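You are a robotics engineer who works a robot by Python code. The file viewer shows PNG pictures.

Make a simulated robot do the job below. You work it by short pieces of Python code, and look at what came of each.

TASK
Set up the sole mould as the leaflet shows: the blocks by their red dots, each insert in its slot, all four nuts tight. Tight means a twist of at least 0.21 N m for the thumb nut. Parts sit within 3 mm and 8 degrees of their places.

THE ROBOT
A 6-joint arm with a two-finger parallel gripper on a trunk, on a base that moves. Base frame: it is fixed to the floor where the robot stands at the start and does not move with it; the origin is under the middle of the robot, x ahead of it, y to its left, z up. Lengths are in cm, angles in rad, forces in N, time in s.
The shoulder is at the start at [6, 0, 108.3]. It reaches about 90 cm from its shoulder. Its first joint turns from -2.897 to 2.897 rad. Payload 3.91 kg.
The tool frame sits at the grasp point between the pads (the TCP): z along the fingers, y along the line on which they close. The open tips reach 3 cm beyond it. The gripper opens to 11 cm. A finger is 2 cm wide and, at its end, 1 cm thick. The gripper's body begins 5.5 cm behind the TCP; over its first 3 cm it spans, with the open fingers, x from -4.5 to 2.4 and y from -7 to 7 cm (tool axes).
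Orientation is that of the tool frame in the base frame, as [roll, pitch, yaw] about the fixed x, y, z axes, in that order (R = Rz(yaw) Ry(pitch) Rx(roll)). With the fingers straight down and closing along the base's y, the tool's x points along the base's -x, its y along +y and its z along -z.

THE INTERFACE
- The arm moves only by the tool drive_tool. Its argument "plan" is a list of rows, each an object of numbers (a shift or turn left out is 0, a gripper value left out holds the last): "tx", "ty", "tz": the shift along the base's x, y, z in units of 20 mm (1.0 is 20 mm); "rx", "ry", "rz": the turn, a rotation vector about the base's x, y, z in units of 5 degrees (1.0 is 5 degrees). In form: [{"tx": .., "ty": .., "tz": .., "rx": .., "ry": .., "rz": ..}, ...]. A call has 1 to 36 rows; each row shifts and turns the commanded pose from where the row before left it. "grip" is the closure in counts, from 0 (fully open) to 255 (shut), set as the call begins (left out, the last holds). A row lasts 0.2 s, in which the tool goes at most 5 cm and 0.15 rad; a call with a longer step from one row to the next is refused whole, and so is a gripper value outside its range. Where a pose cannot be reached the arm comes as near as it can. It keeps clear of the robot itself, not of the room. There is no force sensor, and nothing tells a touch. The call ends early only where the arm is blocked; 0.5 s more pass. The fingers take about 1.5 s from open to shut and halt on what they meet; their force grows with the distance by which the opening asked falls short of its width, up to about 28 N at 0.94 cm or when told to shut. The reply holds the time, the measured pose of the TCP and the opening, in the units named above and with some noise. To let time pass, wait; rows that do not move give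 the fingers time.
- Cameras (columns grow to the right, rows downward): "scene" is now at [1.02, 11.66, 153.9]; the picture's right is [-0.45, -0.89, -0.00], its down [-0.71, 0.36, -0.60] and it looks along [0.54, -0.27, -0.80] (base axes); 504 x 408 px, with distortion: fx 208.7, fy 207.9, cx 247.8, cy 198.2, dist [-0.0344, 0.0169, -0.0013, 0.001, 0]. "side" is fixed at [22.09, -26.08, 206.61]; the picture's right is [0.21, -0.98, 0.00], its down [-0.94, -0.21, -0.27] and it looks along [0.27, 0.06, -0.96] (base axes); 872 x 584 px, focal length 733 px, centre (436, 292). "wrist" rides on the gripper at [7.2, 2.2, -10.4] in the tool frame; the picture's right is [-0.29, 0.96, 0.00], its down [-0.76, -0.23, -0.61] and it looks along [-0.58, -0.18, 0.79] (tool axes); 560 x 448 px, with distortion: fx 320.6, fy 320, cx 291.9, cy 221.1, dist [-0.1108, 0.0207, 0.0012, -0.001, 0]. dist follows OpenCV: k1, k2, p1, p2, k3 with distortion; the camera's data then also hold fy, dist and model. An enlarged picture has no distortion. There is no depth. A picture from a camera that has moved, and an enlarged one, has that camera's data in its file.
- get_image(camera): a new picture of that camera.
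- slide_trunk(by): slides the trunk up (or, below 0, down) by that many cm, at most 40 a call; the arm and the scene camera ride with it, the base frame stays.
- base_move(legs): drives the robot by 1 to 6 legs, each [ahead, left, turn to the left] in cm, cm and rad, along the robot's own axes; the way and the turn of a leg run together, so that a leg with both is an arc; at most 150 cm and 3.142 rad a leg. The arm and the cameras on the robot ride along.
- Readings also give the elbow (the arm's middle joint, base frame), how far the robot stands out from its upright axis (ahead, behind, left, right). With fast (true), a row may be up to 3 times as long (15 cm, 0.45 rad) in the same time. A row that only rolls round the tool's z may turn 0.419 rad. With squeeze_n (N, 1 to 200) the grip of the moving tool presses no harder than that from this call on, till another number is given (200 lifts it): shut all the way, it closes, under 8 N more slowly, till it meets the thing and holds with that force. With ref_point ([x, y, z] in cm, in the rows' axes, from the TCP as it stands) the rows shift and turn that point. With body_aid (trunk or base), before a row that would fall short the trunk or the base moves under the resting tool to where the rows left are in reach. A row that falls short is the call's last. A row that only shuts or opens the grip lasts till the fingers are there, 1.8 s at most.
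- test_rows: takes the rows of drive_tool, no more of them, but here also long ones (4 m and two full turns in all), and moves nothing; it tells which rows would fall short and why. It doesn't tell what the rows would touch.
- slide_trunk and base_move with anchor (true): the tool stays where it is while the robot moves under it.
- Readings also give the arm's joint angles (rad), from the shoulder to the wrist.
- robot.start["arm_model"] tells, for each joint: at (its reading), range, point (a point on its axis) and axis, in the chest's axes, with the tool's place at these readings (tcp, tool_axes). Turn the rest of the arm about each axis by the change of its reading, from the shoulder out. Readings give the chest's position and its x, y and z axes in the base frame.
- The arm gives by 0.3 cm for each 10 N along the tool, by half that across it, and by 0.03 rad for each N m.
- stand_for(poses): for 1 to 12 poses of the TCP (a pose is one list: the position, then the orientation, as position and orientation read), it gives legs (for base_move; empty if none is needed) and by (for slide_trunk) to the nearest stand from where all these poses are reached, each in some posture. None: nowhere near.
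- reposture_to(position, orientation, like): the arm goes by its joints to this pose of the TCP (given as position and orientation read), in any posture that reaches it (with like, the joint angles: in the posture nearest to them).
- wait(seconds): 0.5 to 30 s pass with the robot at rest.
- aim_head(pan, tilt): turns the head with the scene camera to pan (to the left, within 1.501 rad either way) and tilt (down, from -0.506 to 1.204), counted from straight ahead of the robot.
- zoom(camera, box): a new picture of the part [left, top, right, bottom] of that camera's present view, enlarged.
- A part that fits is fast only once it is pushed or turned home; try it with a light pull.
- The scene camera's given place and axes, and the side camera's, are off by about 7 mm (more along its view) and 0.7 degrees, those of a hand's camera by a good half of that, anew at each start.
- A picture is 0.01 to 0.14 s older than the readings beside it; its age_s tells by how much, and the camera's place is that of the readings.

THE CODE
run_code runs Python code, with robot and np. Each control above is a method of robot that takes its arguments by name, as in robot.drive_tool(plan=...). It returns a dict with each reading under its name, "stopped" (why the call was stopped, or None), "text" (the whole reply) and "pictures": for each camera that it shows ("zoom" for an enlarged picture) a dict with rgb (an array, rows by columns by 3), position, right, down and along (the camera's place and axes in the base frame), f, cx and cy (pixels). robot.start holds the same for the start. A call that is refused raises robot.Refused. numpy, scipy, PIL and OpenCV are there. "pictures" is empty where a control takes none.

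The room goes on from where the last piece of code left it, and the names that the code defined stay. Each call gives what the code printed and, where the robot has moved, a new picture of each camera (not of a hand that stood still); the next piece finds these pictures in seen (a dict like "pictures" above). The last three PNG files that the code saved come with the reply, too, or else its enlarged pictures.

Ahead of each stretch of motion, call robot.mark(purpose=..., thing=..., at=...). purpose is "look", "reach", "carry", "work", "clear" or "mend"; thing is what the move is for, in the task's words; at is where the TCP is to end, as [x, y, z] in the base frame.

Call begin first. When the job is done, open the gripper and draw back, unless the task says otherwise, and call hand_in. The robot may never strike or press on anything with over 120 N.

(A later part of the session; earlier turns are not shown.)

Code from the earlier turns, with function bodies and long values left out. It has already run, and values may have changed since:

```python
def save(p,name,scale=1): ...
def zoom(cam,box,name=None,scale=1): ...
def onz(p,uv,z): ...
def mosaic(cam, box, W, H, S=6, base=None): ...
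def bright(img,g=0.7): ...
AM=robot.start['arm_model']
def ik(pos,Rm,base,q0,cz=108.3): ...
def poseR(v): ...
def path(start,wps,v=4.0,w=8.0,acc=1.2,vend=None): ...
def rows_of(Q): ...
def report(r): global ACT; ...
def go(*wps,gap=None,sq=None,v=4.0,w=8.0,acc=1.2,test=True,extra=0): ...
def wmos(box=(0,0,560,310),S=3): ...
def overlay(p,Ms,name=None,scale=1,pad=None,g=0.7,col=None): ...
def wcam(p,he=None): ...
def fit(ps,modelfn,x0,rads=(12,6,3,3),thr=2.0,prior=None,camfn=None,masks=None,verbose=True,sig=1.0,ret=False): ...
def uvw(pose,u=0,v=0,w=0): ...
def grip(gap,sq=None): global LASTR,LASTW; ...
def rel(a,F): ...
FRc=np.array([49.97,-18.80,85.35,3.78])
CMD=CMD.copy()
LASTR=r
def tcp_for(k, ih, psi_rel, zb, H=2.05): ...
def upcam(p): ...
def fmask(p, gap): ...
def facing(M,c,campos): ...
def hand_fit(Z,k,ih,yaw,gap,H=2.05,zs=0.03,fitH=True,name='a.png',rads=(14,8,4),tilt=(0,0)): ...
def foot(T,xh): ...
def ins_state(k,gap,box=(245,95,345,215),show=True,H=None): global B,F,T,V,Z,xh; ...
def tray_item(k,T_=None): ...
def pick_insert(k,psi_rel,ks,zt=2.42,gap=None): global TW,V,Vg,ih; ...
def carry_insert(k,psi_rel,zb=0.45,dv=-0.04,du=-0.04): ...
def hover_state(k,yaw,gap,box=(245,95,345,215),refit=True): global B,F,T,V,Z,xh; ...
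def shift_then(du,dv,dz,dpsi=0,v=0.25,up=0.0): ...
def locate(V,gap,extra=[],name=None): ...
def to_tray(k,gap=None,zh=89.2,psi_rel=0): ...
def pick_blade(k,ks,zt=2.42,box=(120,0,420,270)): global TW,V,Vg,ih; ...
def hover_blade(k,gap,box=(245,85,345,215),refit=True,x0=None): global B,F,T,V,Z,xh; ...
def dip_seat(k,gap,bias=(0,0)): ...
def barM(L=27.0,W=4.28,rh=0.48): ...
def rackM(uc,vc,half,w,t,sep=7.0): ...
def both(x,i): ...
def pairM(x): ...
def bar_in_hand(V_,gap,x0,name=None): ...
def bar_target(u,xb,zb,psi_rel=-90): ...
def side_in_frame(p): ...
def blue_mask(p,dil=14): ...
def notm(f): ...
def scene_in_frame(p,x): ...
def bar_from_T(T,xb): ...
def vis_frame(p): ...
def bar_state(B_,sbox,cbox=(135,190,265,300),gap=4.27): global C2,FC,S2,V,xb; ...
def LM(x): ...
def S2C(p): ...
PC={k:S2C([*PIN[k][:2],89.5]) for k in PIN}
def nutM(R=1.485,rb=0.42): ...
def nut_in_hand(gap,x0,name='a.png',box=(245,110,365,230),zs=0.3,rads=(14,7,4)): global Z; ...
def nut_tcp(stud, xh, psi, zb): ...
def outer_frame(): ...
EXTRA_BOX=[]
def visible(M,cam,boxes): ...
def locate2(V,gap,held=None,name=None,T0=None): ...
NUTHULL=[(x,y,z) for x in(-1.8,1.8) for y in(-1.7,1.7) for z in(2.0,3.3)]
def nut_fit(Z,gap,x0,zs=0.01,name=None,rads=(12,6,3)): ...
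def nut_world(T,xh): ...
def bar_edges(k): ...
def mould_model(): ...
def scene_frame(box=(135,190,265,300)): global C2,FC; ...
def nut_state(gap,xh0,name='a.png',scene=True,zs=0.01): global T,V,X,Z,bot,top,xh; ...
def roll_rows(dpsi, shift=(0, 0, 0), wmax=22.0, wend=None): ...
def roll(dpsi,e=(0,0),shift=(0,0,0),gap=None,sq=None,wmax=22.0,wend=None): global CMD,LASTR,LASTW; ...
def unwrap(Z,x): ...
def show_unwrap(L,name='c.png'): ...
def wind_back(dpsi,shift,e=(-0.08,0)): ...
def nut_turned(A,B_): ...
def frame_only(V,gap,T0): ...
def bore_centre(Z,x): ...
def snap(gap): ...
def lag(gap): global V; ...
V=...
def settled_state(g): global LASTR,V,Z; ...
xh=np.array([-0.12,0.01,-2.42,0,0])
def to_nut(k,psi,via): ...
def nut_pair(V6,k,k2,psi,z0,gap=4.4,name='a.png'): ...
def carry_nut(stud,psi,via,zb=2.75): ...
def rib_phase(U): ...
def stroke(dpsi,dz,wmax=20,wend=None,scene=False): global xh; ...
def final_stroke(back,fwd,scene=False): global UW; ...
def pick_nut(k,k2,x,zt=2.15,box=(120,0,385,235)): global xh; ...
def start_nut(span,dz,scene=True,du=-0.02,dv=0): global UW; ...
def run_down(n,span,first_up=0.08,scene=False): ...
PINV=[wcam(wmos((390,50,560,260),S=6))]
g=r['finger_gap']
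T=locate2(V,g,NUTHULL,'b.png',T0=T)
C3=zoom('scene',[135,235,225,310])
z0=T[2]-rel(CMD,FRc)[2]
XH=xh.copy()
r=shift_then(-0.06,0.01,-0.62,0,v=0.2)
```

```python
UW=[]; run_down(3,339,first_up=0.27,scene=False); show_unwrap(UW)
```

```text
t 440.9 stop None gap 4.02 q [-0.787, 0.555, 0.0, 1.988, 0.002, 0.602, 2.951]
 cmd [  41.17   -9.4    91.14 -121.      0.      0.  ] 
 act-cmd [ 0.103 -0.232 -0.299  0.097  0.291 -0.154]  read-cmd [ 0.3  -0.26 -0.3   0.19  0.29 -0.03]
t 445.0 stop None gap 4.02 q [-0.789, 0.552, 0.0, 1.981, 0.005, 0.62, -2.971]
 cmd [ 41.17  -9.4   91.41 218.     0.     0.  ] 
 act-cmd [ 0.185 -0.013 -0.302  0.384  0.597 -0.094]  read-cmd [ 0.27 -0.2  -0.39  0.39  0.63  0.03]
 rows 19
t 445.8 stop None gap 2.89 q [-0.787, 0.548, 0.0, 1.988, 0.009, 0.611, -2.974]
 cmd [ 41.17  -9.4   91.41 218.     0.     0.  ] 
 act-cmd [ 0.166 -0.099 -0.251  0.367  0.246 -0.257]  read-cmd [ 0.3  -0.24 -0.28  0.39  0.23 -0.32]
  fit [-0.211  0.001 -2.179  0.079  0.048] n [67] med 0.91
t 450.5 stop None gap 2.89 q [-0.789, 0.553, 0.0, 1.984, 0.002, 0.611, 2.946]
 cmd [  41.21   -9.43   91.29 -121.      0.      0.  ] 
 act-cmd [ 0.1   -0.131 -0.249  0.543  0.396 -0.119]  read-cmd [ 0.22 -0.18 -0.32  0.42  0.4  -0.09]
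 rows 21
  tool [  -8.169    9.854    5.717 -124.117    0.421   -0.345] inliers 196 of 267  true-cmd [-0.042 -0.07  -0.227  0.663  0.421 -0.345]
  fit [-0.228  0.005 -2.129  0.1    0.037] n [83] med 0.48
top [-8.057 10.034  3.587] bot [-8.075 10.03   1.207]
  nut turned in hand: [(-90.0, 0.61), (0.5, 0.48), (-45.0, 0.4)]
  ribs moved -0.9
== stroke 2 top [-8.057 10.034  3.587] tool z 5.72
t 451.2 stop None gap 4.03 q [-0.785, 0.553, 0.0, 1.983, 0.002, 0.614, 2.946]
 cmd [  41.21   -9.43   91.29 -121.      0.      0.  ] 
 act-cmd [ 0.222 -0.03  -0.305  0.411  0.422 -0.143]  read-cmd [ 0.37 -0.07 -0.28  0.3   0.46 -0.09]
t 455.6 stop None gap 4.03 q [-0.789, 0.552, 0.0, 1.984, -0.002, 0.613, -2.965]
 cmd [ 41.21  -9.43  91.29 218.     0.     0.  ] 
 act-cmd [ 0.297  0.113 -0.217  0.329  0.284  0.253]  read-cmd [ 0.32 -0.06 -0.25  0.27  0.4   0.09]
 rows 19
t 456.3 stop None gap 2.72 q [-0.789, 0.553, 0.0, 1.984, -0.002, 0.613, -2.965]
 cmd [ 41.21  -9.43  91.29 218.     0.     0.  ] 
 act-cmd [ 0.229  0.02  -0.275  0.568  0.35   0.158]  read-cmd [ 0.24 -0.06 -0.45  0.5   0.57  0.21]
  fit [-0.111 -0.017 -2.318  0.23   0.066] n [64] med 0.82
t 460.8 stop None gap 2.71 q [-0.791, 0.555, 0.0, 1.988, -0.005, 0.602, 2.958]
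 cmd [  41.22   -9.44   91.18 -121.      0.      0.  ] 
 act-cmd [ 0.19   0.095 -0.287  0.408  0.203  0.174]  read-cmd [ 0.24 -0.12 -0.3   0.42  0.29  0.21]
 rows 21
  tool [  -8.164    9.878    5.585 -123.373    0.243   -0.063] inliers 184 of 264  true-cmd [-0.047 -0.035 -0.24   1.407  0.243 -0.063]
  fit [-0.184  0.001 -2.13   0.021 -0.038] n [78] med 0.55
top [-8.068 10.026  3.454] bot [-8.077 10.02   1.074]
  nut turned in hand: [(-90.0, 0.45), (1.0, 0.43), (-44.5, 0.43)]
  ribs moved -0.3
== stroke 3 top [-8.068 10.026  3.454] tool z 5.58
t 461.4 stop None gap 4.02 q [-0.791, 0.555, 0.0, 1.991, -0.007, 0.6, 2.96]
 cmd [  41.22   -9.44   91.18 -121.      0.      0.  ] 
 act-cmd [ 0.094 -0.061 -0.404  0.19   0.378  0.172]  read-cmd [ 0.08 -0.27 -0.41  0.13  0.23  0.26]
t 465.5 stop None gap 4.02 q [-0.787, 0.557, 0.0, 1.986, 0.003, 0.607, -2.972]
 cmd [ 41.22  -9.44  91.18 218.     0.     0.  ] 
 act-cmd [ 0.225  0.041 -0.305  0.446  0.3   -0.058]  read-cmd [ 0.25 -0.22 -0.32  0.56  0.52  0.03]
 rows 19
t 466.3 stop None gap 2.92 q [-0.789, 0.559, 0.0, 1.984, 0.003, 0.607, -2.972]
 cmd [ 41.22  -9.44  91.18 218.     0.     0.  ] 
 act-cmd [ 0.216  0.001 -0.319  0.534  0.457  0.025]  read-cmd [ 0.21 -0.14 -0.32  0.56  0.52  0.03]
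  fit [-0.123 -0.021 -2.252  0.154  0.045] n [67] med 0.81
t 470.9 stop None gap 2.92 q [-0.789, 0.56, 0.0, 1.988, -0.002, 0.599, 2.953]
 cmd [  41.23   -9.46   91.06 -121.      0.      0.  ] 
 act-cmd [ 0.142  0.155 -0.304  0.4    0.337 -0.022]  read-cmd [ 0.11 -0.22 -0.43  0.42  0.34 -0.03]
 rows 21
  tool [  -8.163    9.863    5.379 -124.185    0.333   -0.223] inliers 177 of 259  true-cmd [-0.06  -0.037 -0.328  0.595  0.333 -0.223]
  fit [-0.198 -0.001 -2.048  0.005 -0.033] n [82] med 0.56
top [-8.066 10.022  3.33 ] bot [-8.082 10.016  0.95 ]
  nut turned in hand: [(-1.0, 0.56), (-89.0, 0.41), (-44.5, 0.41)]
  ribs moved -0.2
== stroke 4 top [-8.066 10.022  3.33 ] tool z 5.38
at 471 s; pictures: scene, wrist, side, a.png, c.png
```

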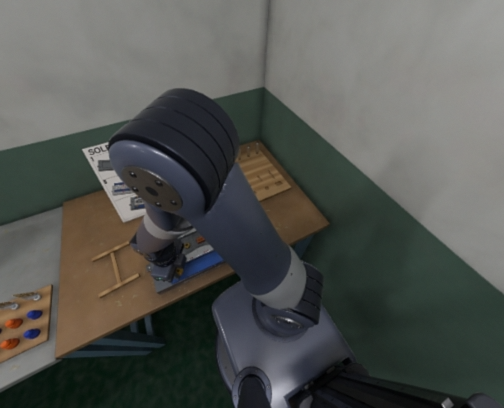

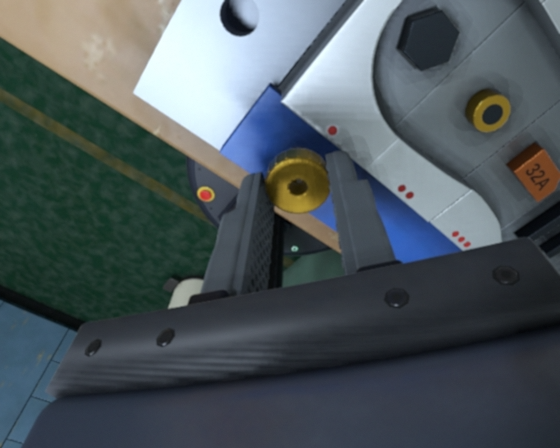

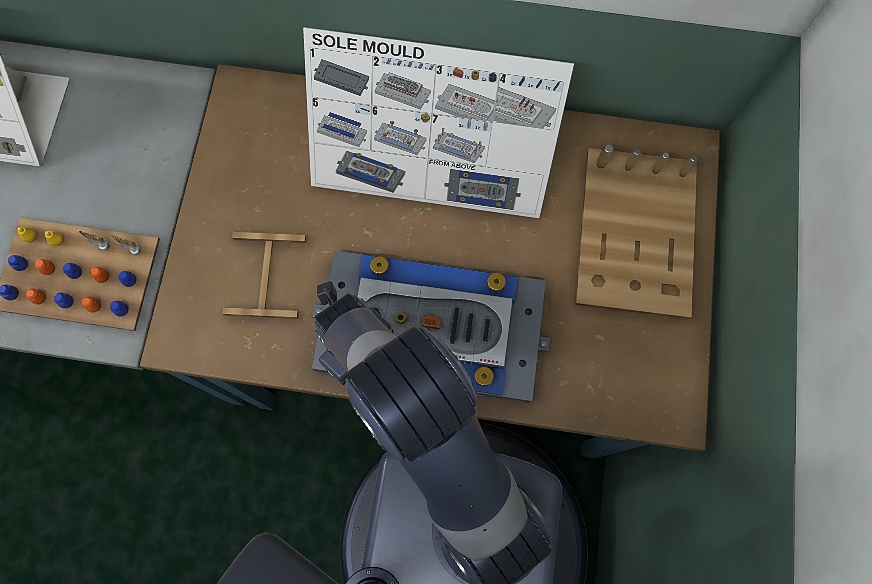

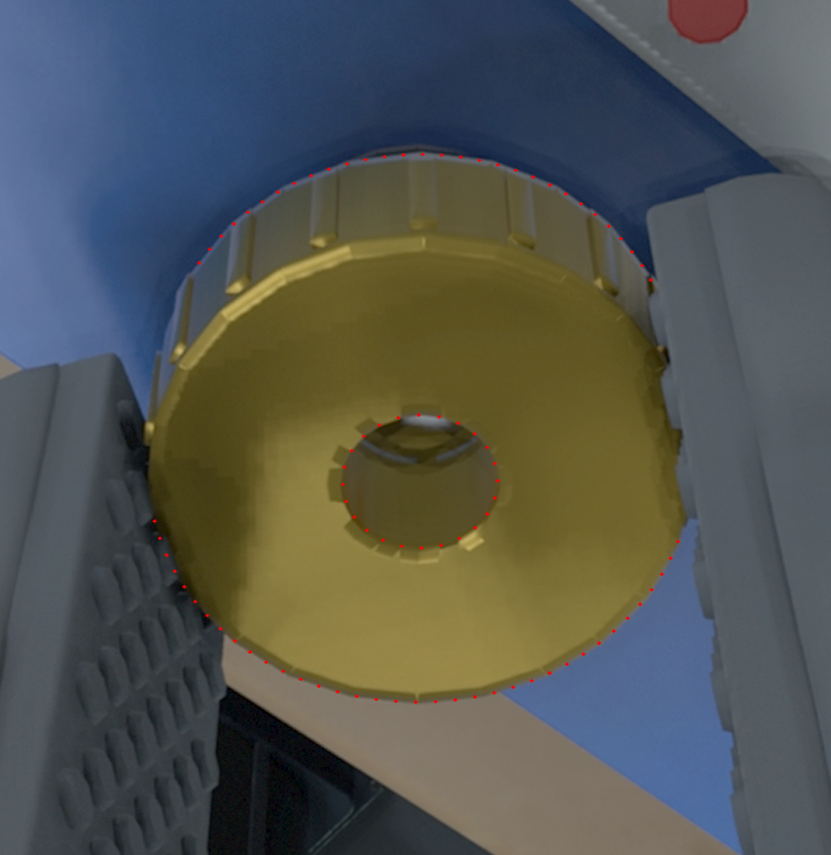

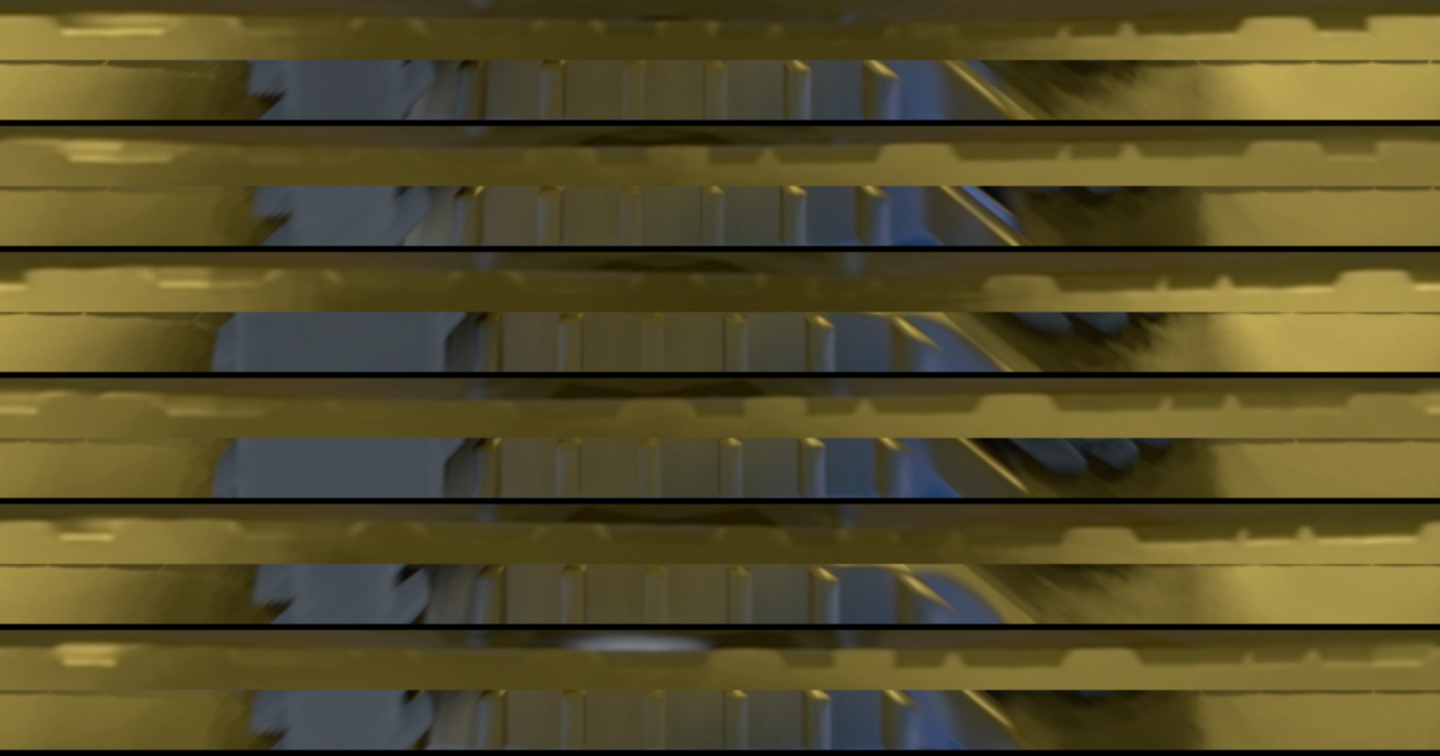

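```python
robot.mark(purpose='work',thing='near-left thumb nut',at=[41.2,-9.45,90.8])
UW=[]
wind_back(339,(0,0,0.05),e=(0,0))
print(stroke(-339,-0.08,wend=[14,11]+[8.3]*12+[6,3]))
show_unwrap(UW)
print(CMD,ACT)
```

```text
t 471.5 stop None gap 4.01 q [-0.785, 0.56, 0.0, 1.986, -0.003, 0.602, 2.953]
 cmd [  41.23   -9.46   91.06 -121.      0.      0.  ] 
 act-cmd [ 0.353 -0.122 -0.281  0.28   0.319  0.108]  read-cmd [ 0.36 -0.22 -0.43  0.24  0.46  0.09]
t 475.6 stop None gap 4.01 q [-0.785, 0.555, 0.0, 1.988, -0.002, 0.604, -2.971]
 cmd [ 41.23  -9.46  91.11 218.     0.     0.  ] 
 act-cmd [ 0.201 -0.18  -0.284  0.628  0.312  0.157]  read-cmd [ 0.28 -0.14 -0.39  0.56  0.29  0.26]
 rows 19
t 476.4 stop None gap 2.73 q [-0.789, 0.557, 0.0, 1.988, 0.0, 0.602, -2.972]
 cmd [ 41.23  -9.46  91.11 218.     0.     0.  ] 
 act-cmd [ 0.158  0.059 -0.446  0.744  0.296  0.144]  read-cmd [ 0.15 -0.15 -0.42  0.73  0.4   0.09]
  fit [-0.268  0.012 -2.111  0.081  0.025] n [69] med 0.96
t 482.3 stop None gap 2.74 q [-0.787, 0.562, 0.0, 1.984, 0.002, 0.606, 2.937]
 cmd [  41.27   -9.49   91.03 -121.      0.      0.  ] 
 act-cmd [ 0.26   0.08  -0.244  1.02   0.639 -0.081]  read-cmd [ 0.16 -0.14 -0.32  0.99  0.52 -0.03]
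 rows 28
  tool [  -8.167    9.857    5.383 -122.94     0.643   -0.366] inliers 186 of 264  true-cmd [-0.102 -0.003 -0.294  1.84   0.643 -0.366]
  fit [-0.235  0.008 -2.105  0.192  0.038] n [78] med 0.5
top [-8.056 10.038  3.276] bot [-8.077 10.029  0.896]
  nut turned in hand: [(-46.0, 0.54), (-1.5, 0.49), (-91.0, 0.47)]
  ribs moved 8.7
((np.float64(-46.0), np.float64(0.5366650419010601)), np.float64(8.68965052211508))
[  41.27303047   -9.49269163   91.02744326 -121.            0.            0.        ] [  41.5334713    -9.41267824   90.78377727 -119.9795876     0.63872653   -0.08096922]
at 482 s; pictures: scene, wrist, side, a.png, c.png
```

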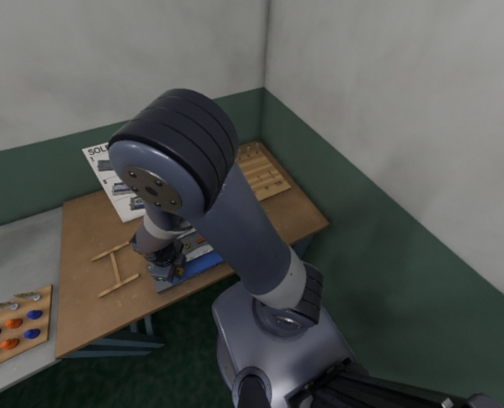

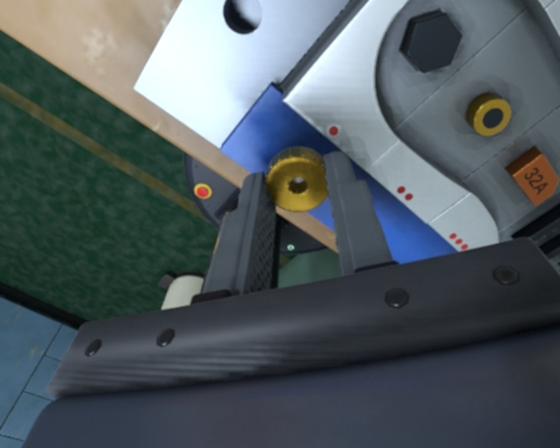

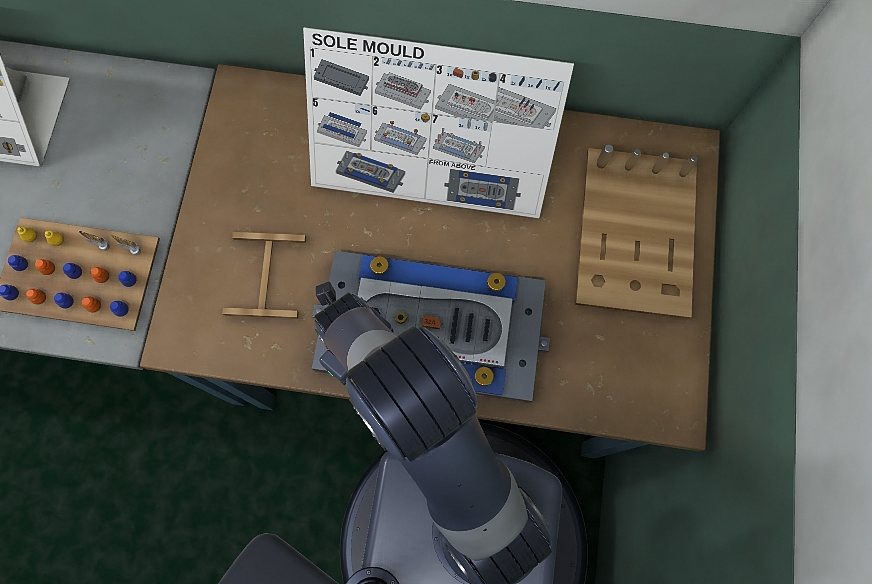

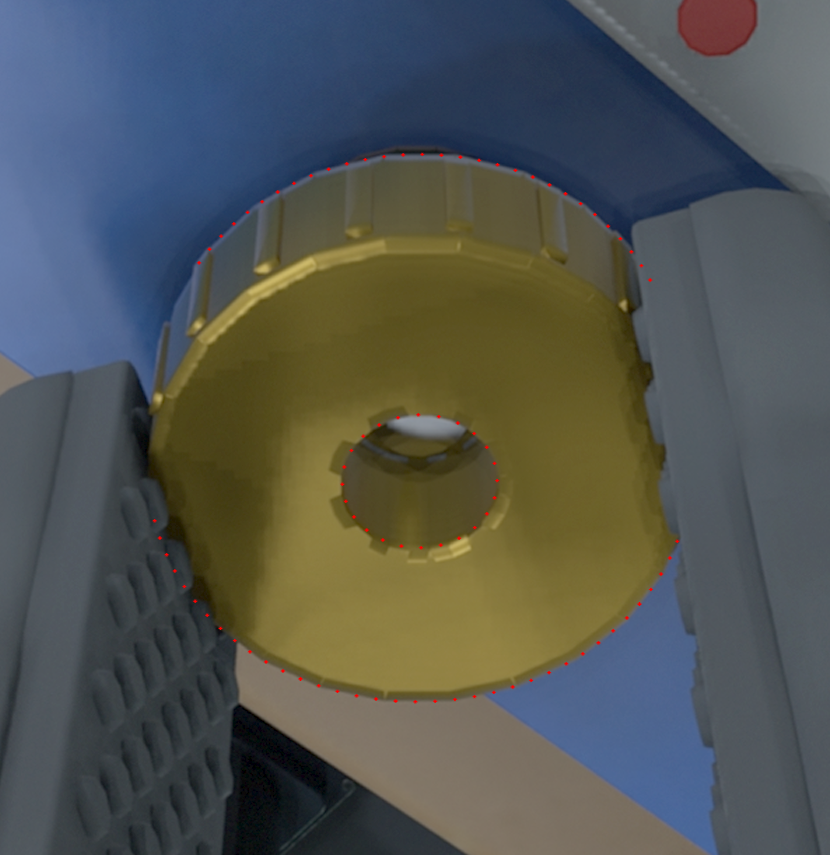

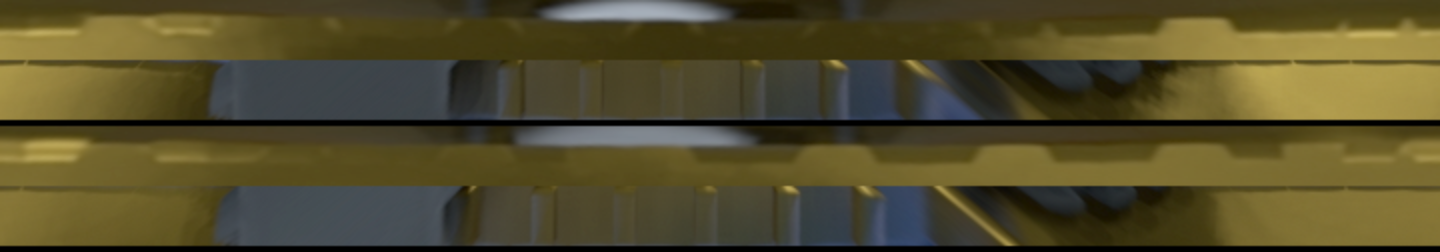

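```python
print({k:v for k,v in LASTR.items() if k not in('pictures','text')})
a=zoom('side',[425,105,535,180]); save(a['rgb'],'a.png')
b=zoom('side',[585,125,715,205]); save(b['rgb'],'b.png')
save(PINV[0]['rgb'],'c.png')
```

```text
{'stopped': None, 'time_s': 482.3, 'position': [41.43, -9.63, 90.71], 'orientation': [-3.141, 0.009, 1.047], 'finger_gap': 2.74, 'joint angles': [-0.787, 0.562, 0.0, 1.984, 0.002, 0.606, 2.937], 'elbow': [30.59, -21.85, 140.79], "joints allow a turn about the tool's z of": [0.0, -5.934], 'trunk travel left (down, up)': [-52.3, 6.7], 'robot x, y, heading': [13.42, -34.93, 0.056], 'stands out': [37.7, 29.6, 30.7, 29.6], 'chest position': [13.5, -34.67, 108.29], 'chest axes': [[0.9984, 0.0565, -0.0001], [-0.0565, 0.9984, -0.0011], [0.0, 0.0011, 1.0]], 'head pan, tilt': [-0.466, 0.923]}
at 482 s; pictures: a.png, b.png, c.png
```

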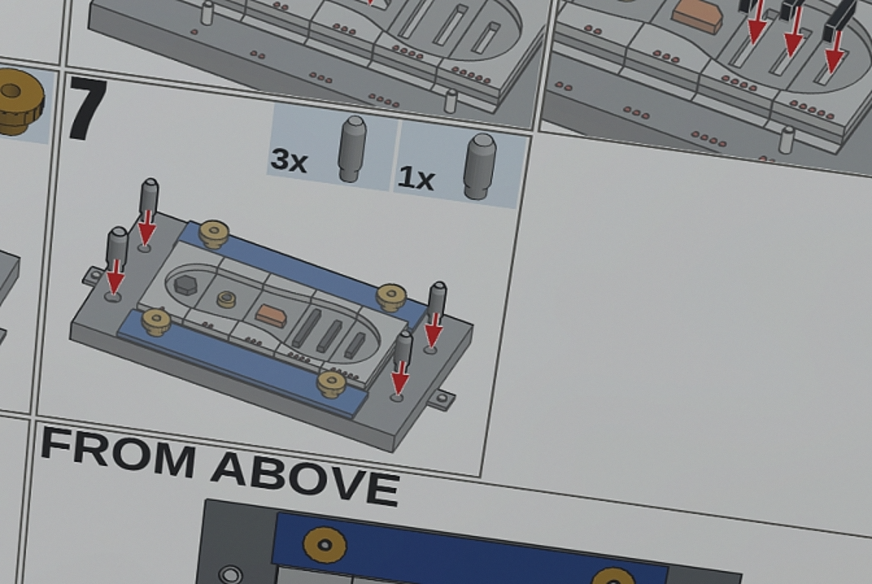

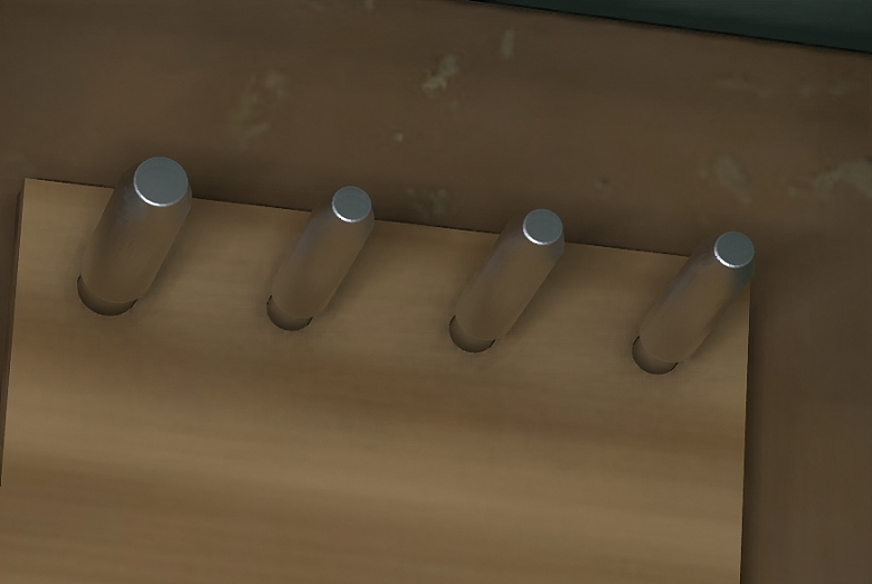

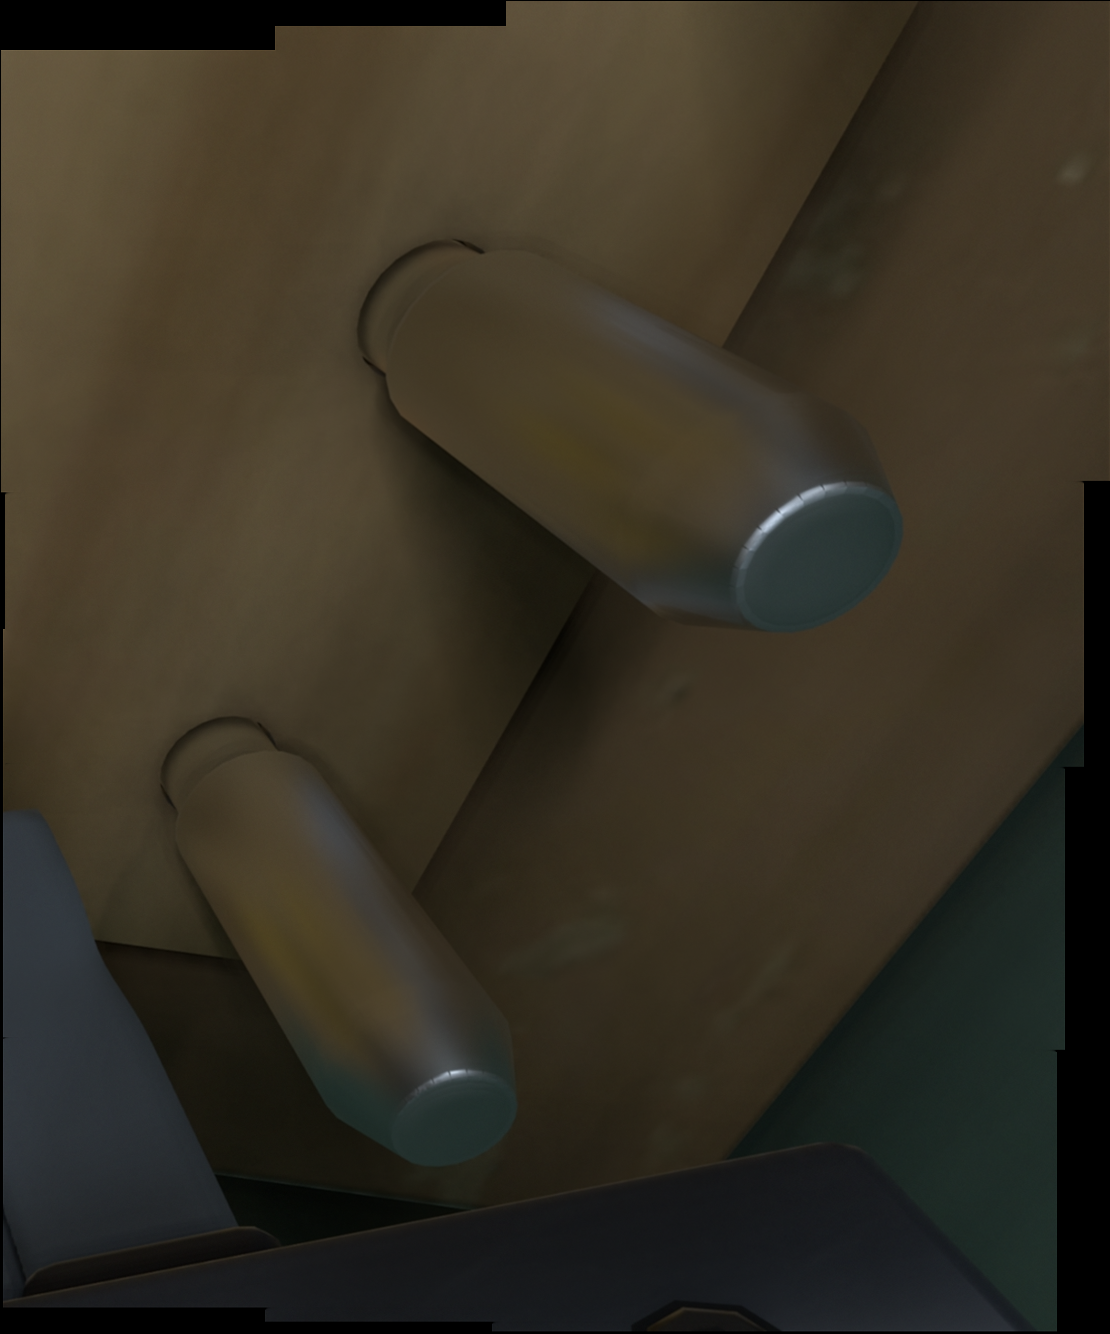

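```python
def axes_of(a):
    a=np.array(a,float); a/=np.linalg.norm(a); e1=np.cross([0,1,0],a); e1/=np.linalg.norm(e1); return e1,np.cross(a,e1),a
def ring(P,a,d,r,ang):
    e1,e2,a=axes_of(a); ang=np.asarray(ang)
    return np.hstack([P-d*a+r*(np.outer(np.cos(ang),e1)+np.outer(np.sin(ang),e2)),-np.outer(np.sin(ang),e1)+np.outer(np.cos(ang),e2)])
def cam_az(P,a,C):
    e1,e2,a=axes_of(a); d=C-P; return np.arctan2(d@e2,d@e1),np.hypot(d@e1,d@e2),d@a
def sil(P,a,C,d0,r0,d1,r1,n=8,sides=(1,-1)):
    az,D,h=cam_az(P,a,C); rc=r0+(r1-r0)*(-h-d0)/(d1-d0); th=np.arccos(np.clip(rc/D,-1,1)); out=[]
    for s in sides:
        A=ring(P,a,d0,r0,[az+s*th])[0,:3]; B=ring(P,a,d1,r1,[az+s*th])[0,:3]; t=(B-A)/np.linalg.norm(B-A)
        out.append(np.hstack([A+np.outer(np.linspace(0.1,0.9,n),B-A),np.tile(t,(n,1))]))
    return np.vstack(out)
def arc(P,a,C,d,r,half=70,n=12):
    az,D,h=cam_az(P,a,C); return ring(P,a,d,r,az+np.radians(np.linspace(-half,half,n)))
p=PINV[0]; C=p['position']; print(p['tcp'],C)
up=np.array([0,0,1.])
def mdl(x,i=None):
    out=[]
    for P in (x[:3],np.array([x[3],x[4],x[2]])):
        out+= [ring(P,up,0,x[5],np.linspace(0,2*np.pi,24,endpoint=False)),sil(P,up,C,0,x[5],x[6],x[7],5),sil(P,up,C,x[6],x[7],x[8],x[7],14),arc(P,up,C,x[8],x[7]),arc(P,up,C,x[9],x[10])]
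    return np.vstack(out)
P3=onz(p,[[818,556]],89.3)[0]; P4=onz(p,[[453,1117]],89.3)[0]; print(P3,P4)
x0=np.array([*P3,*P4[:2],0.52,0.8,0.8,5.2,6.1,0.7])
overlay(p,[mdl(x0)],'a.png')
```

```text
[ 80.31697227 -58.48655589  90.07957726] [ 78.1184179  -50.91557738 100.45728532]
[ 87.68935241 -53.01428735  89.3       ] [ 88.09822384 -58.07171844  89.3       ]
at 482 s; pictures: a.png
```

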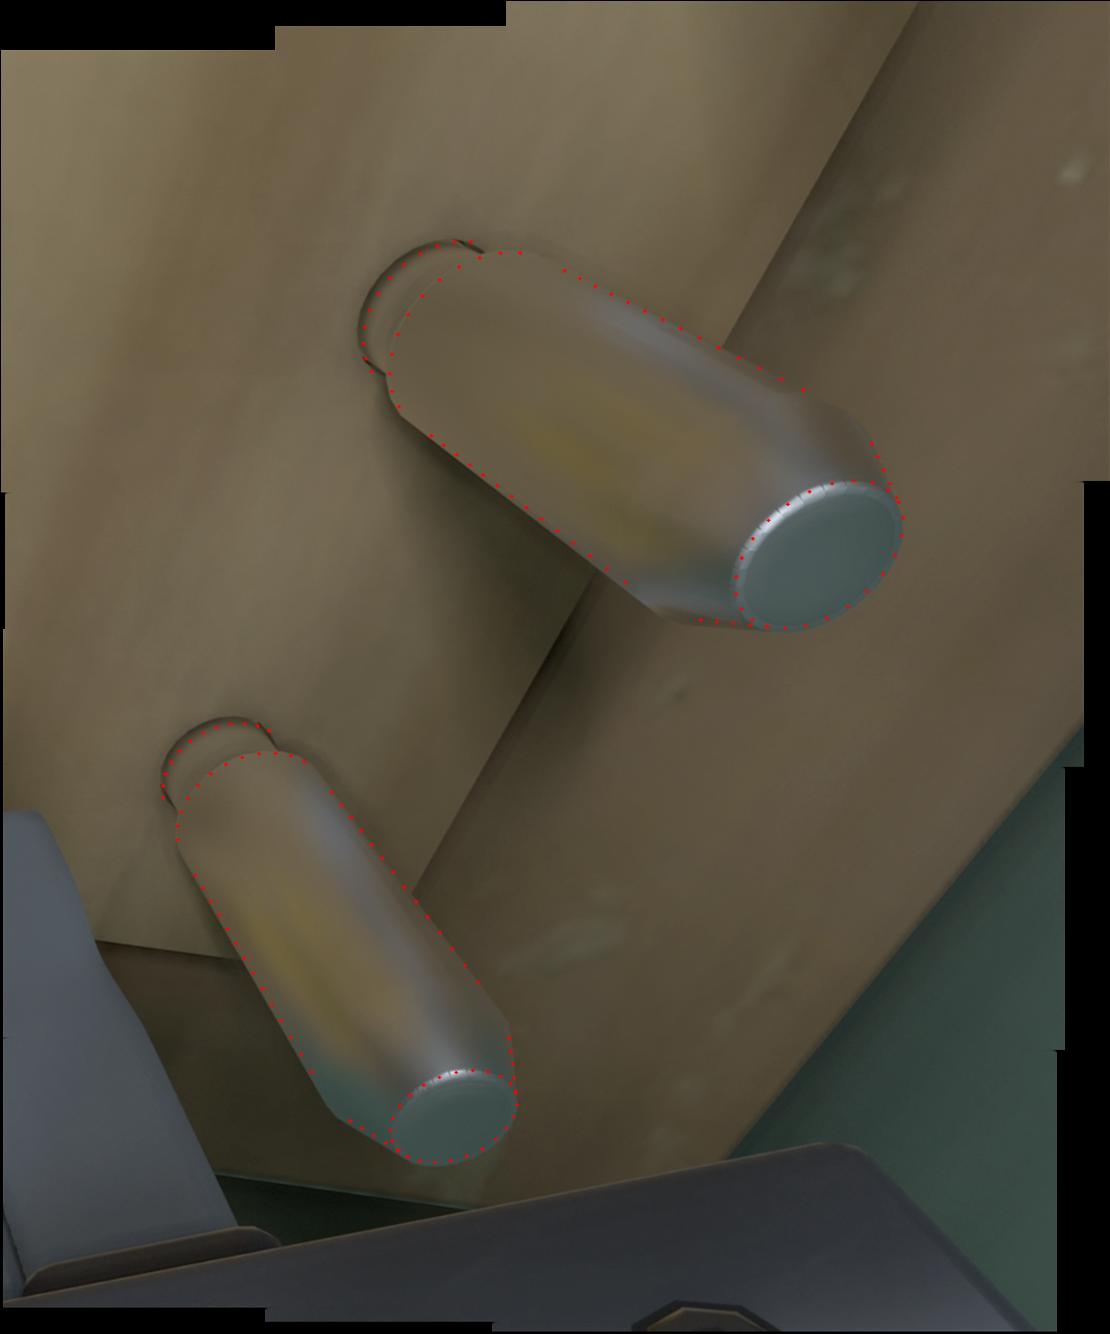

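```python
x=fit(p,lambda x:mdl(x),x0,rads=(8,5,3),thr=0.6,prior=lambda x:np.array([(np.hypot(x[0]-x[3],x[1]-x[4])-5.0)/0.003]))
BASE=np.array([13.5,-34.67,0.056]); q0=np.array(LASTR['joint angles'])
print(AM['range'])
HOLES={'NL':(-4.5,16.22),'FL':(4.5,16.22),'NR':(-4.5,-16.22),'FR':(4.5,-16.22)}
def tryik(v,q=None):
    q=np.array([0,0.6,0,1.6,0,0.9,-np.radians(v[3])]) if q is None else q
    qq,e=ik(v[:3],poseR(v),BASE,q); return qq.round(2),round(e,3)
for k in PC:
    for psi in (5,-20,-45):
        for t in (15,20,25):
            print(k,psi,t,*tryik(np.array([PC[k][0],PC[k][1],88.6,psi,t,0])))
for k,(u,v) in HOLES.items():
    P=uvw(FRc,u,v,4.2)
    for psi in (5,45,90,-45,-90):
        print(k,psi,*tryik(np.array([*P,psi,20,0])))
```

```text
fit [ 87.536 -52.996  89.504  87.947 -57.979   0.512   0.797   0.806   5.177   6.335   0.632] n [164] med 0.54
[[-2.86234, 2.86234], [-1.46608, 2.05949], [0.0, 0.0], [0.03491, 2.6529], [-2.86234, 2.86234], [-2.00713, 2.00713], [-3.00197, 3.00197]]
1 5 15 [ 0.2   1.2   0.    0.78  0.08  0.91 -0.27] 0.0
1 5 20 [ 0.21  1.16  0.    0.88  0.12  0.77 -0.31] 0.0
1 5 25 [ 0.22  1.13  0.    0.96  0.18  0.63 -0.37] 0.0
1 -20 15 [ 0.17  1.2   0.    0.78 -0.08  0.91  0.28] 0.0
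1 -20 20 [ 0.16  1.16  0.    0.88 -0.12  0.77  0.32] 0.0
1 -20 25 [ 0.15  1.13  0.    0.96 -0.18  0.63  0.37] 0.0
1 -45 15 [ 0.13  1.23  0.    0.71 -0.2   1.01  0.8 ] 0.0
1 -45 20 [ 0.12  1.2   0.    0.79 -0.29  0.91  0.88] 0.0
1 -45 25 [ 0.1   1.18  0.    0.86 -0.4   0.81  0.98] 0.0
2 5 15 [ 0.28  1.24  0.    0.69  0.1   0.96 -0.36] 0.0
2 5 20 [ 0.29  1.2   0.    0.8   0.15  0.82 -0.4 ] 0.0
2 5 25 [ 0.3   1.17  0.    0.89  0.22  0.68 -0.47] 0.0
2 -20 15 [ 0.24  1.23  0.    0.7  -0.05  0.95  0.19] 0.0
2 -20 20 [ 0.24  1.19  0.    0.81 -0.08  0.8   0.21] 0.0
2 -20 25 [ 0.23  1.16  0.    0.9  -0.12  0.65  0.25] 0.0
2 -45 15 [ 0.21  1.26  0.    0.64 -0.18  1.03  0.71] 0.0
2 -45 20 [ 0.19  1.23  0.    0.73 -0.26  0.92  0.78] 0.0
2 -45 25 [ 0.18  1.2   0.    0.82 -0.37  0.81  0.88] 0.0
3 5 15 [ 0.35  1.3   0.    0.57  0.11  1.04 -0.43] 0.0
3 5 20 [ 0.36  1.25  0.    0.68  0.17  0.89 -0.48] 0.0
3 5 25 [ 0.37  1.21  0.    0.78  0.25  0.76 -0.55] 0.0
3 -20 15 [ 0.32  1.29  0.    0.59 -0.03  1.    0.1 ] 0.0
3 -20 20 [ 0.32  1.24  0.    0.71 -0.04  0.84  0.11] 0.0
3 -20 25 [ 0.31  1.2   0.    0.82 -0.06  0.69  0.13] 0.0
3 -45 15 [ 0.28  1.31  0.    0.53 -0.16  1.08  0.62] 0.0
3 -45 20 [ 0.27  1.27  0.    0.65 -0.23  0.94  0.68] 0.0
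3 -45 25 [ 0.26  1.23  0.    0.74 -0.32  0.82  0.76] 0.0
4 5 15 [ 0.42  1.38  0.    0.38  0.13  1.14 -0.49] 0.0
4 5 20 [ 0.43  1.33  0.    0.53  0.19  0.98 -0.54] 0.0
4 5 25 [ 0.44  1.28  0.    0.64  0.26  0.84 -0.61] 0.0
4 -20 15 [ 0.39  1.36  0.    0.43 -0.    1.08  0.02] 0.0
4 -20 20 [ 0.39  1.3   0.    0.58 -0.01  0.91  0.02] 0.0
4 -20 25 [ 0.39  1.25  0.    0.7  -0.01  0.75  0.02] 0.0
4 -45 15 [ 0.36  1.39  0.    0.38 -0.13  1.15  0.53] 0.0
4 -45 20 [ 0.34  1.33  0.    0.52 -0.2   0.99  0.58] 0.0
4 -45 25 [ 0.33  1.29  0.    0.63 -0.28  0.86  0.65] 0.0
NL 5 [-0.99  0.67  0.    1.91 -0.69  0.45  1.57] 0.0
NL 45 [-0.87  0.63  0.    1.99 -0.27  0.18  0.4 ] 0.0
NL 90 [-0.72  0.65  0.    1.94  0.7   0.39 -1.43] 0.0
NL -45 [-1.01  0.75  0.    1.71 -0.46  0.83  2.19] 0.0
NL -90 [-0.94  0.83  0.    1.55 -0.21  1.07  2.7 ] 0.0
FL 5 [-0.81  0.75  0.    1.72 -0.54  0.48  1.24] 0.0
FL 45 [-0.7   0.72  0.    1.78  0.04  0.29 -0.07] 0.0
FL 90 [-0.58  0.76  0.    1.69  0.56  0.55 -1.4 ] 0.0
FL -45 [-0.85  0.85  0.    1.51 -0.46  0.88  2.  ] 0.0
FL -90 [-0.8   0.93  0.    1.32 -0.25  1.17  2.56] 0.0
NR 5 [ 0.14  0.48  0.    2.4  -0.64 -0.1   0.48] 0.0
NR 45 [ 0.32  0.5   0.    2.31  1.14  0.33 -2.14] 0.0
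NR 90 [ 0.34  0.57  0.    2.15  0.6   0.62 -2.39] 0.0
NR -45 [-0.12  0.5   0.    2.33 -1.21  0.3   2.13] 0.0
NR -90 [-0.16  0.56  0.    2.16 -0.64  0.59  2.36] 0.0
FR 5 [ 0.09  0.58  0.    2.12  0.41  0.1  -0.52] 0.0
FR 45 [ 0.23  0.61  0.    2.04  0.81  0.4  -1.69] 0.0
FR 90 [ 0.26  0.68  0.    1.87  0.53  0.73 -2.19] 0.0
FR -45 [-0.09  0.61  0.    2.05 -0.81  0.39  1.68] 0.0
FR -90 [-0.13  0.68  0.    1.88 -0.53  0.72  2.18] 0.0
at 482 s; pictures: none, as the robot has not moved
```

```python
def hand_pts(gap=3.5):
    P=[]
    for sg in(1,-1):
        for x_ in(-1,1):
            P+=[(x_,sg*(gap/2+y),z) for y,z in((0,3),(1,3),(1,1),(1.6,1),(1.9,-2),(2.4,-5.5))]
    P+=[(x_,y,z) for x_ in np.linspace(-4.5,2.4,4) for y in np.linspace(-7,7,8) for z in(-5.5,-8.5,-11)]
    P+=[(4.8*np.cos(a),4.8*np.sin(a),z) for a in np.linspace(0,6.28,12) for z in(-12,-16,-20,-25)]
    P+=[(x_,y,z) for x_ in(5,8,10.5) for y in(-0.7,2.2,5.2) for z in(-8.5,-11,-13.5)]
    return np.array(P,float)
LF=np.array([[74.2,-33.9,82.1],[71.4,8.1,82.1],[89.1,-32.9,108.5]])
def d_leaf(W):
    e1=LF[1]-LF[0]; e2=LF[2]-LF[0]; a=np.clip((W-LF[0])@e1/(e1@e1),0,1); b=np.clip((W-LF[0])@e2/(e2@e2),0,1)
    return np.linalg.norm(W-(LF[0]+np.outer(a,e1)+np.outer(b,e2)),axis=1).min()
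def check(Q,q=None,gap=3.5,every=2,pin=False):
    q=np.array(LASTR['joint angles']) if q is None else q; H=hand_pts(gap)
    for i,v in enumerate(Q):
        q1,e=ik(v[:3],poseR(v),BASE,q); W=v[:3]+H@poseR(v).T
        if pin: W=np.vstack([W,v[:3]+[0,0,-6.3]])
        if i%every==0 or i==len(Q)-1: print(i,v.round(1),q1.round(2),'dq',np.abs(q1-q).max().round(2),'e',round(e,2),'leaf',round(d_leaf(W),1),'wall',round((W[:,1]-(-67+(W[:,0]-80)*0.0625)).min(),1))
        q=q1
    return q
def grasp_pose(top,psi,tilt,depth=1.0,zc=1.35):
    Rm=poseR([0,0,0,psi,tilt,0]); tz=Rm[:,2]
    return np.array([top[0]-zc*tz[0],top[1]-zc*tz[1],top[2]-depth,psi,tilt,0])
G1=grasp_pose(PC[1],3,18); H1=G1+np.array([-2.2,-0.1,4.8,0,0,0]); print(G1,H1)
wps=[[41.3,-9.6,94.2,-121,0],[45,-16,98,-100,3],[66,-40,98,-15,14],[77,-43.2,96,3,18],H1]
Q=path(CMD,wps,v=4.0,w=8.0); print(len(Q)); q=check(Q); check([G1],q)
print(robot.test_rows(plan=rows_of(Q))['text'])
```

```text
[ 86.23505322 -43.00412236  88.46692804   3.          18.           0.        ] [ 84.03505322 -43.10412236  93.26692804   3.          18.           0.        ]
24
0 [  41.3   -9.5   91.  -121.     0.     0. ] [-0.79  0.55  0.    1.99 -0.    0.6   2.96] dq 0.03 e 0.0 leaf 26.8 wall 52.2
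2 [  41.3   -9.5   93.3 -121.     0.     0. ] [-0.79  0.48  0.    1.98 -0.    0.68  2.96] dq 0.06 e 0.0 leaf 28.0 wall 52.2
4 [  43.1  -12.9   97.2 -110.5    1.5    0. ] [-0.69  0.37  0.    1.97 -0.02  0.82  2.69] dq 0.2 e 0.0 leaf 29.3 wall 49.6
6 [ 46.  -17.5  98.  -95.    3.7   0. ] [-0.54  0.35  0.    1.97 -0.07  0.86  2.3 ] dq 0.19 e 0.0 leaf 27.4 wall 46.5
8 [ 49.1 -22.2  98.  -79.5   5.6   0. ] [-0.39  0.35  0.    1.97 -0.12  0.85  1.92] dq 0.19 e 0.0 leaf 25.1 wall 42.0
10 [ 52.3 -26.8  98.  -63.9   7.4   0. ] [-0.25  0.37  0.    1.94 -0.18  0.81  1.54] dq 0.19 e 0.0 leaf 22.3 wall 35.7
12 [ 55.9 -31.4  98.  -48.4   9.3   0. ] [-0.1   0.41  0.    1.9  -0.2   0.76  1.14] dq 0.2 e 0.0 leaf 19.5 wall 30.0
14 [ 60.  -35.7  98.  -32.8  11.3   0. ] [ 0.03  0.46  0.    1.82 -0.17  0.71  0.71] dq 0.22 e 0.0 leaf 16.4 wall 24.9
16 [ 65.  -39.5  98.  -17.3  13.6   0. ] [ 0.15  0.55  0.    1.68 -0.08  0.68  0.27] dq 0.23 e 0.0 leaf 12.9 wall 20.8
18 [ 71.9 -42.3  97.2  -2.3  16.7   0. ] [ 0.22  0.69  0.    1.47  0.06  0.69 -0.16] dq 0.21 e 0.0 leaf 8.9 wall 17.9
20 [ 79.3 -43.2  95.3   3.   18.    0. ] [ 0.23  0.88  0.    1.19  0.1   0.76 -0.29] dq 0.15 e 0.0 leaf 4.4 wall 16.8
22 [ 83.5 -43.1  93.5   3.   18.    0. ] [ 0.21  1.01  0.    1.    0.09  0.82 -0.26] dq 0.07 e 0.0 leaf 2.9 wall 16.6
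23 [ 84.  -43.1  93.3   3.   18.    0. ] [ 0.21  1.03  0.    0.97  0.09  0.83 -0.26] dq 0.03 e 0.0 leaf 2.8 wall 16.6
0 [ 86.2 -43.   88.5   3.   18.    0. ] [ 0.2   1.16  0.    0.86  0.09  0.81 -0.25] dq 0.13 e 0.0 leaf 2.9 wall 16.6
every row is in reach
at 482 s; pictures: scene, wrist, side
```

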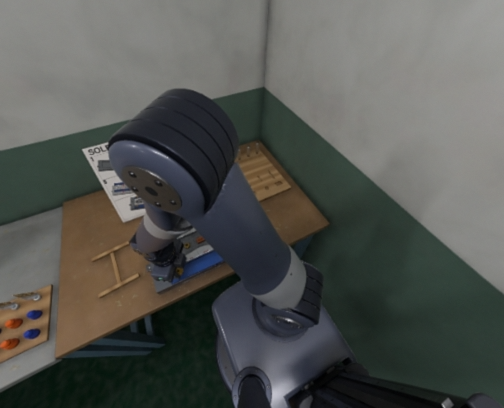

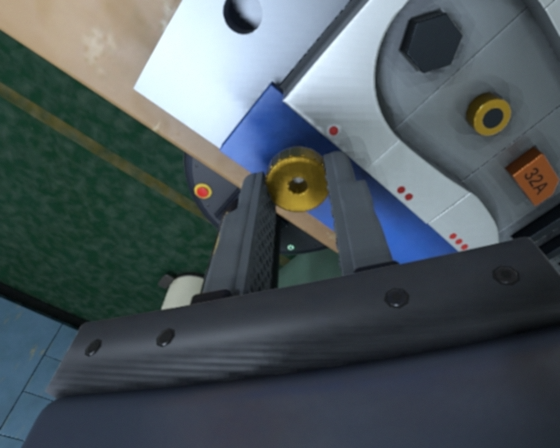

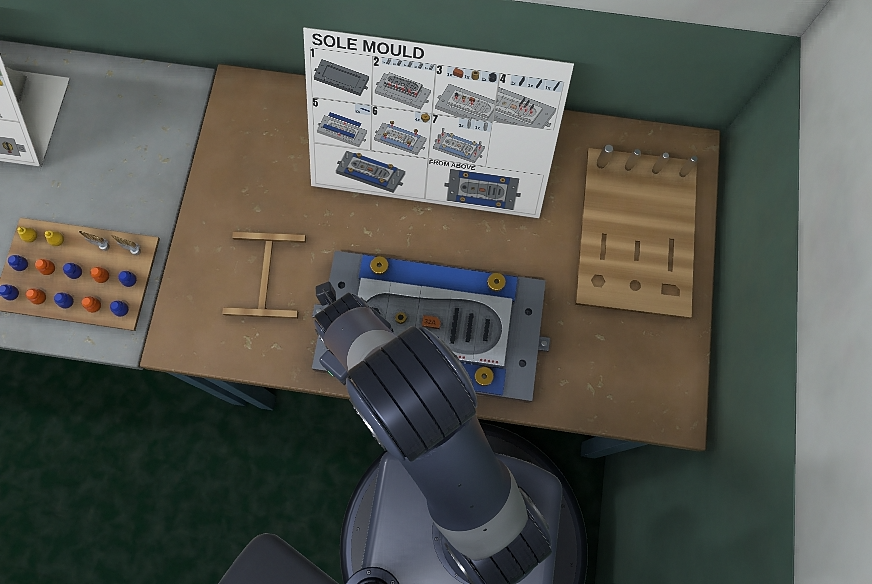

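```python
HNL=mosaic('wrist',[190,0,300,60],560,448,6); save(bright(HNL['rgb'],0.8),'b.png')
robot.mark(purpose='clear',thing='near-left thumb nut',at=[41.3,-9.6,94.2])
grip(4.0)
EXTRA_BOX.append(((-9.61,8.5,0.8),(-6.61,11.5,3.2)))
robot.mark(purpose='reach',thing='thick pin',at=G1[:3].round(1).tolist())
r=go(*wps,v=4.0,w=8.0,extra=1)
V=wmos((130,0,480,260),S=4); save(bright(V['rgb'],0.8),'a.png')
```

```text
t 482.8 stop None gap 4.0 q [-0.784, 0.562, 0.0, 1.99, 0.007, 0.593, 2.941]
 cmd [  41.27   -9.49   91.03 -121.      0.      0.  ] 
 act-cmd [ 0.184 -0.048 -0.4    0.329  0.011 -0.153]  read-cmd [ 0.18 -0.15 -0.44  0.3   0.17 -0.26]
t 488.6 stop None gap 4.0 q [0.215, 1.037, 0.0, 0.969, 0.091, 0.824, -0.271]
 cmd [ 84.04 -43.1   93.27   3.    18.     0.  ] 
 act-cmd [ 0.155 -0.13  -0.4    0.517  0.25  -0.145]  read-cmd [ 0.36 -0.34 -0.35  0.53  0.28 -0.15]
at 489 s; pictures: scene, wrist, side, b.png, a.png
```

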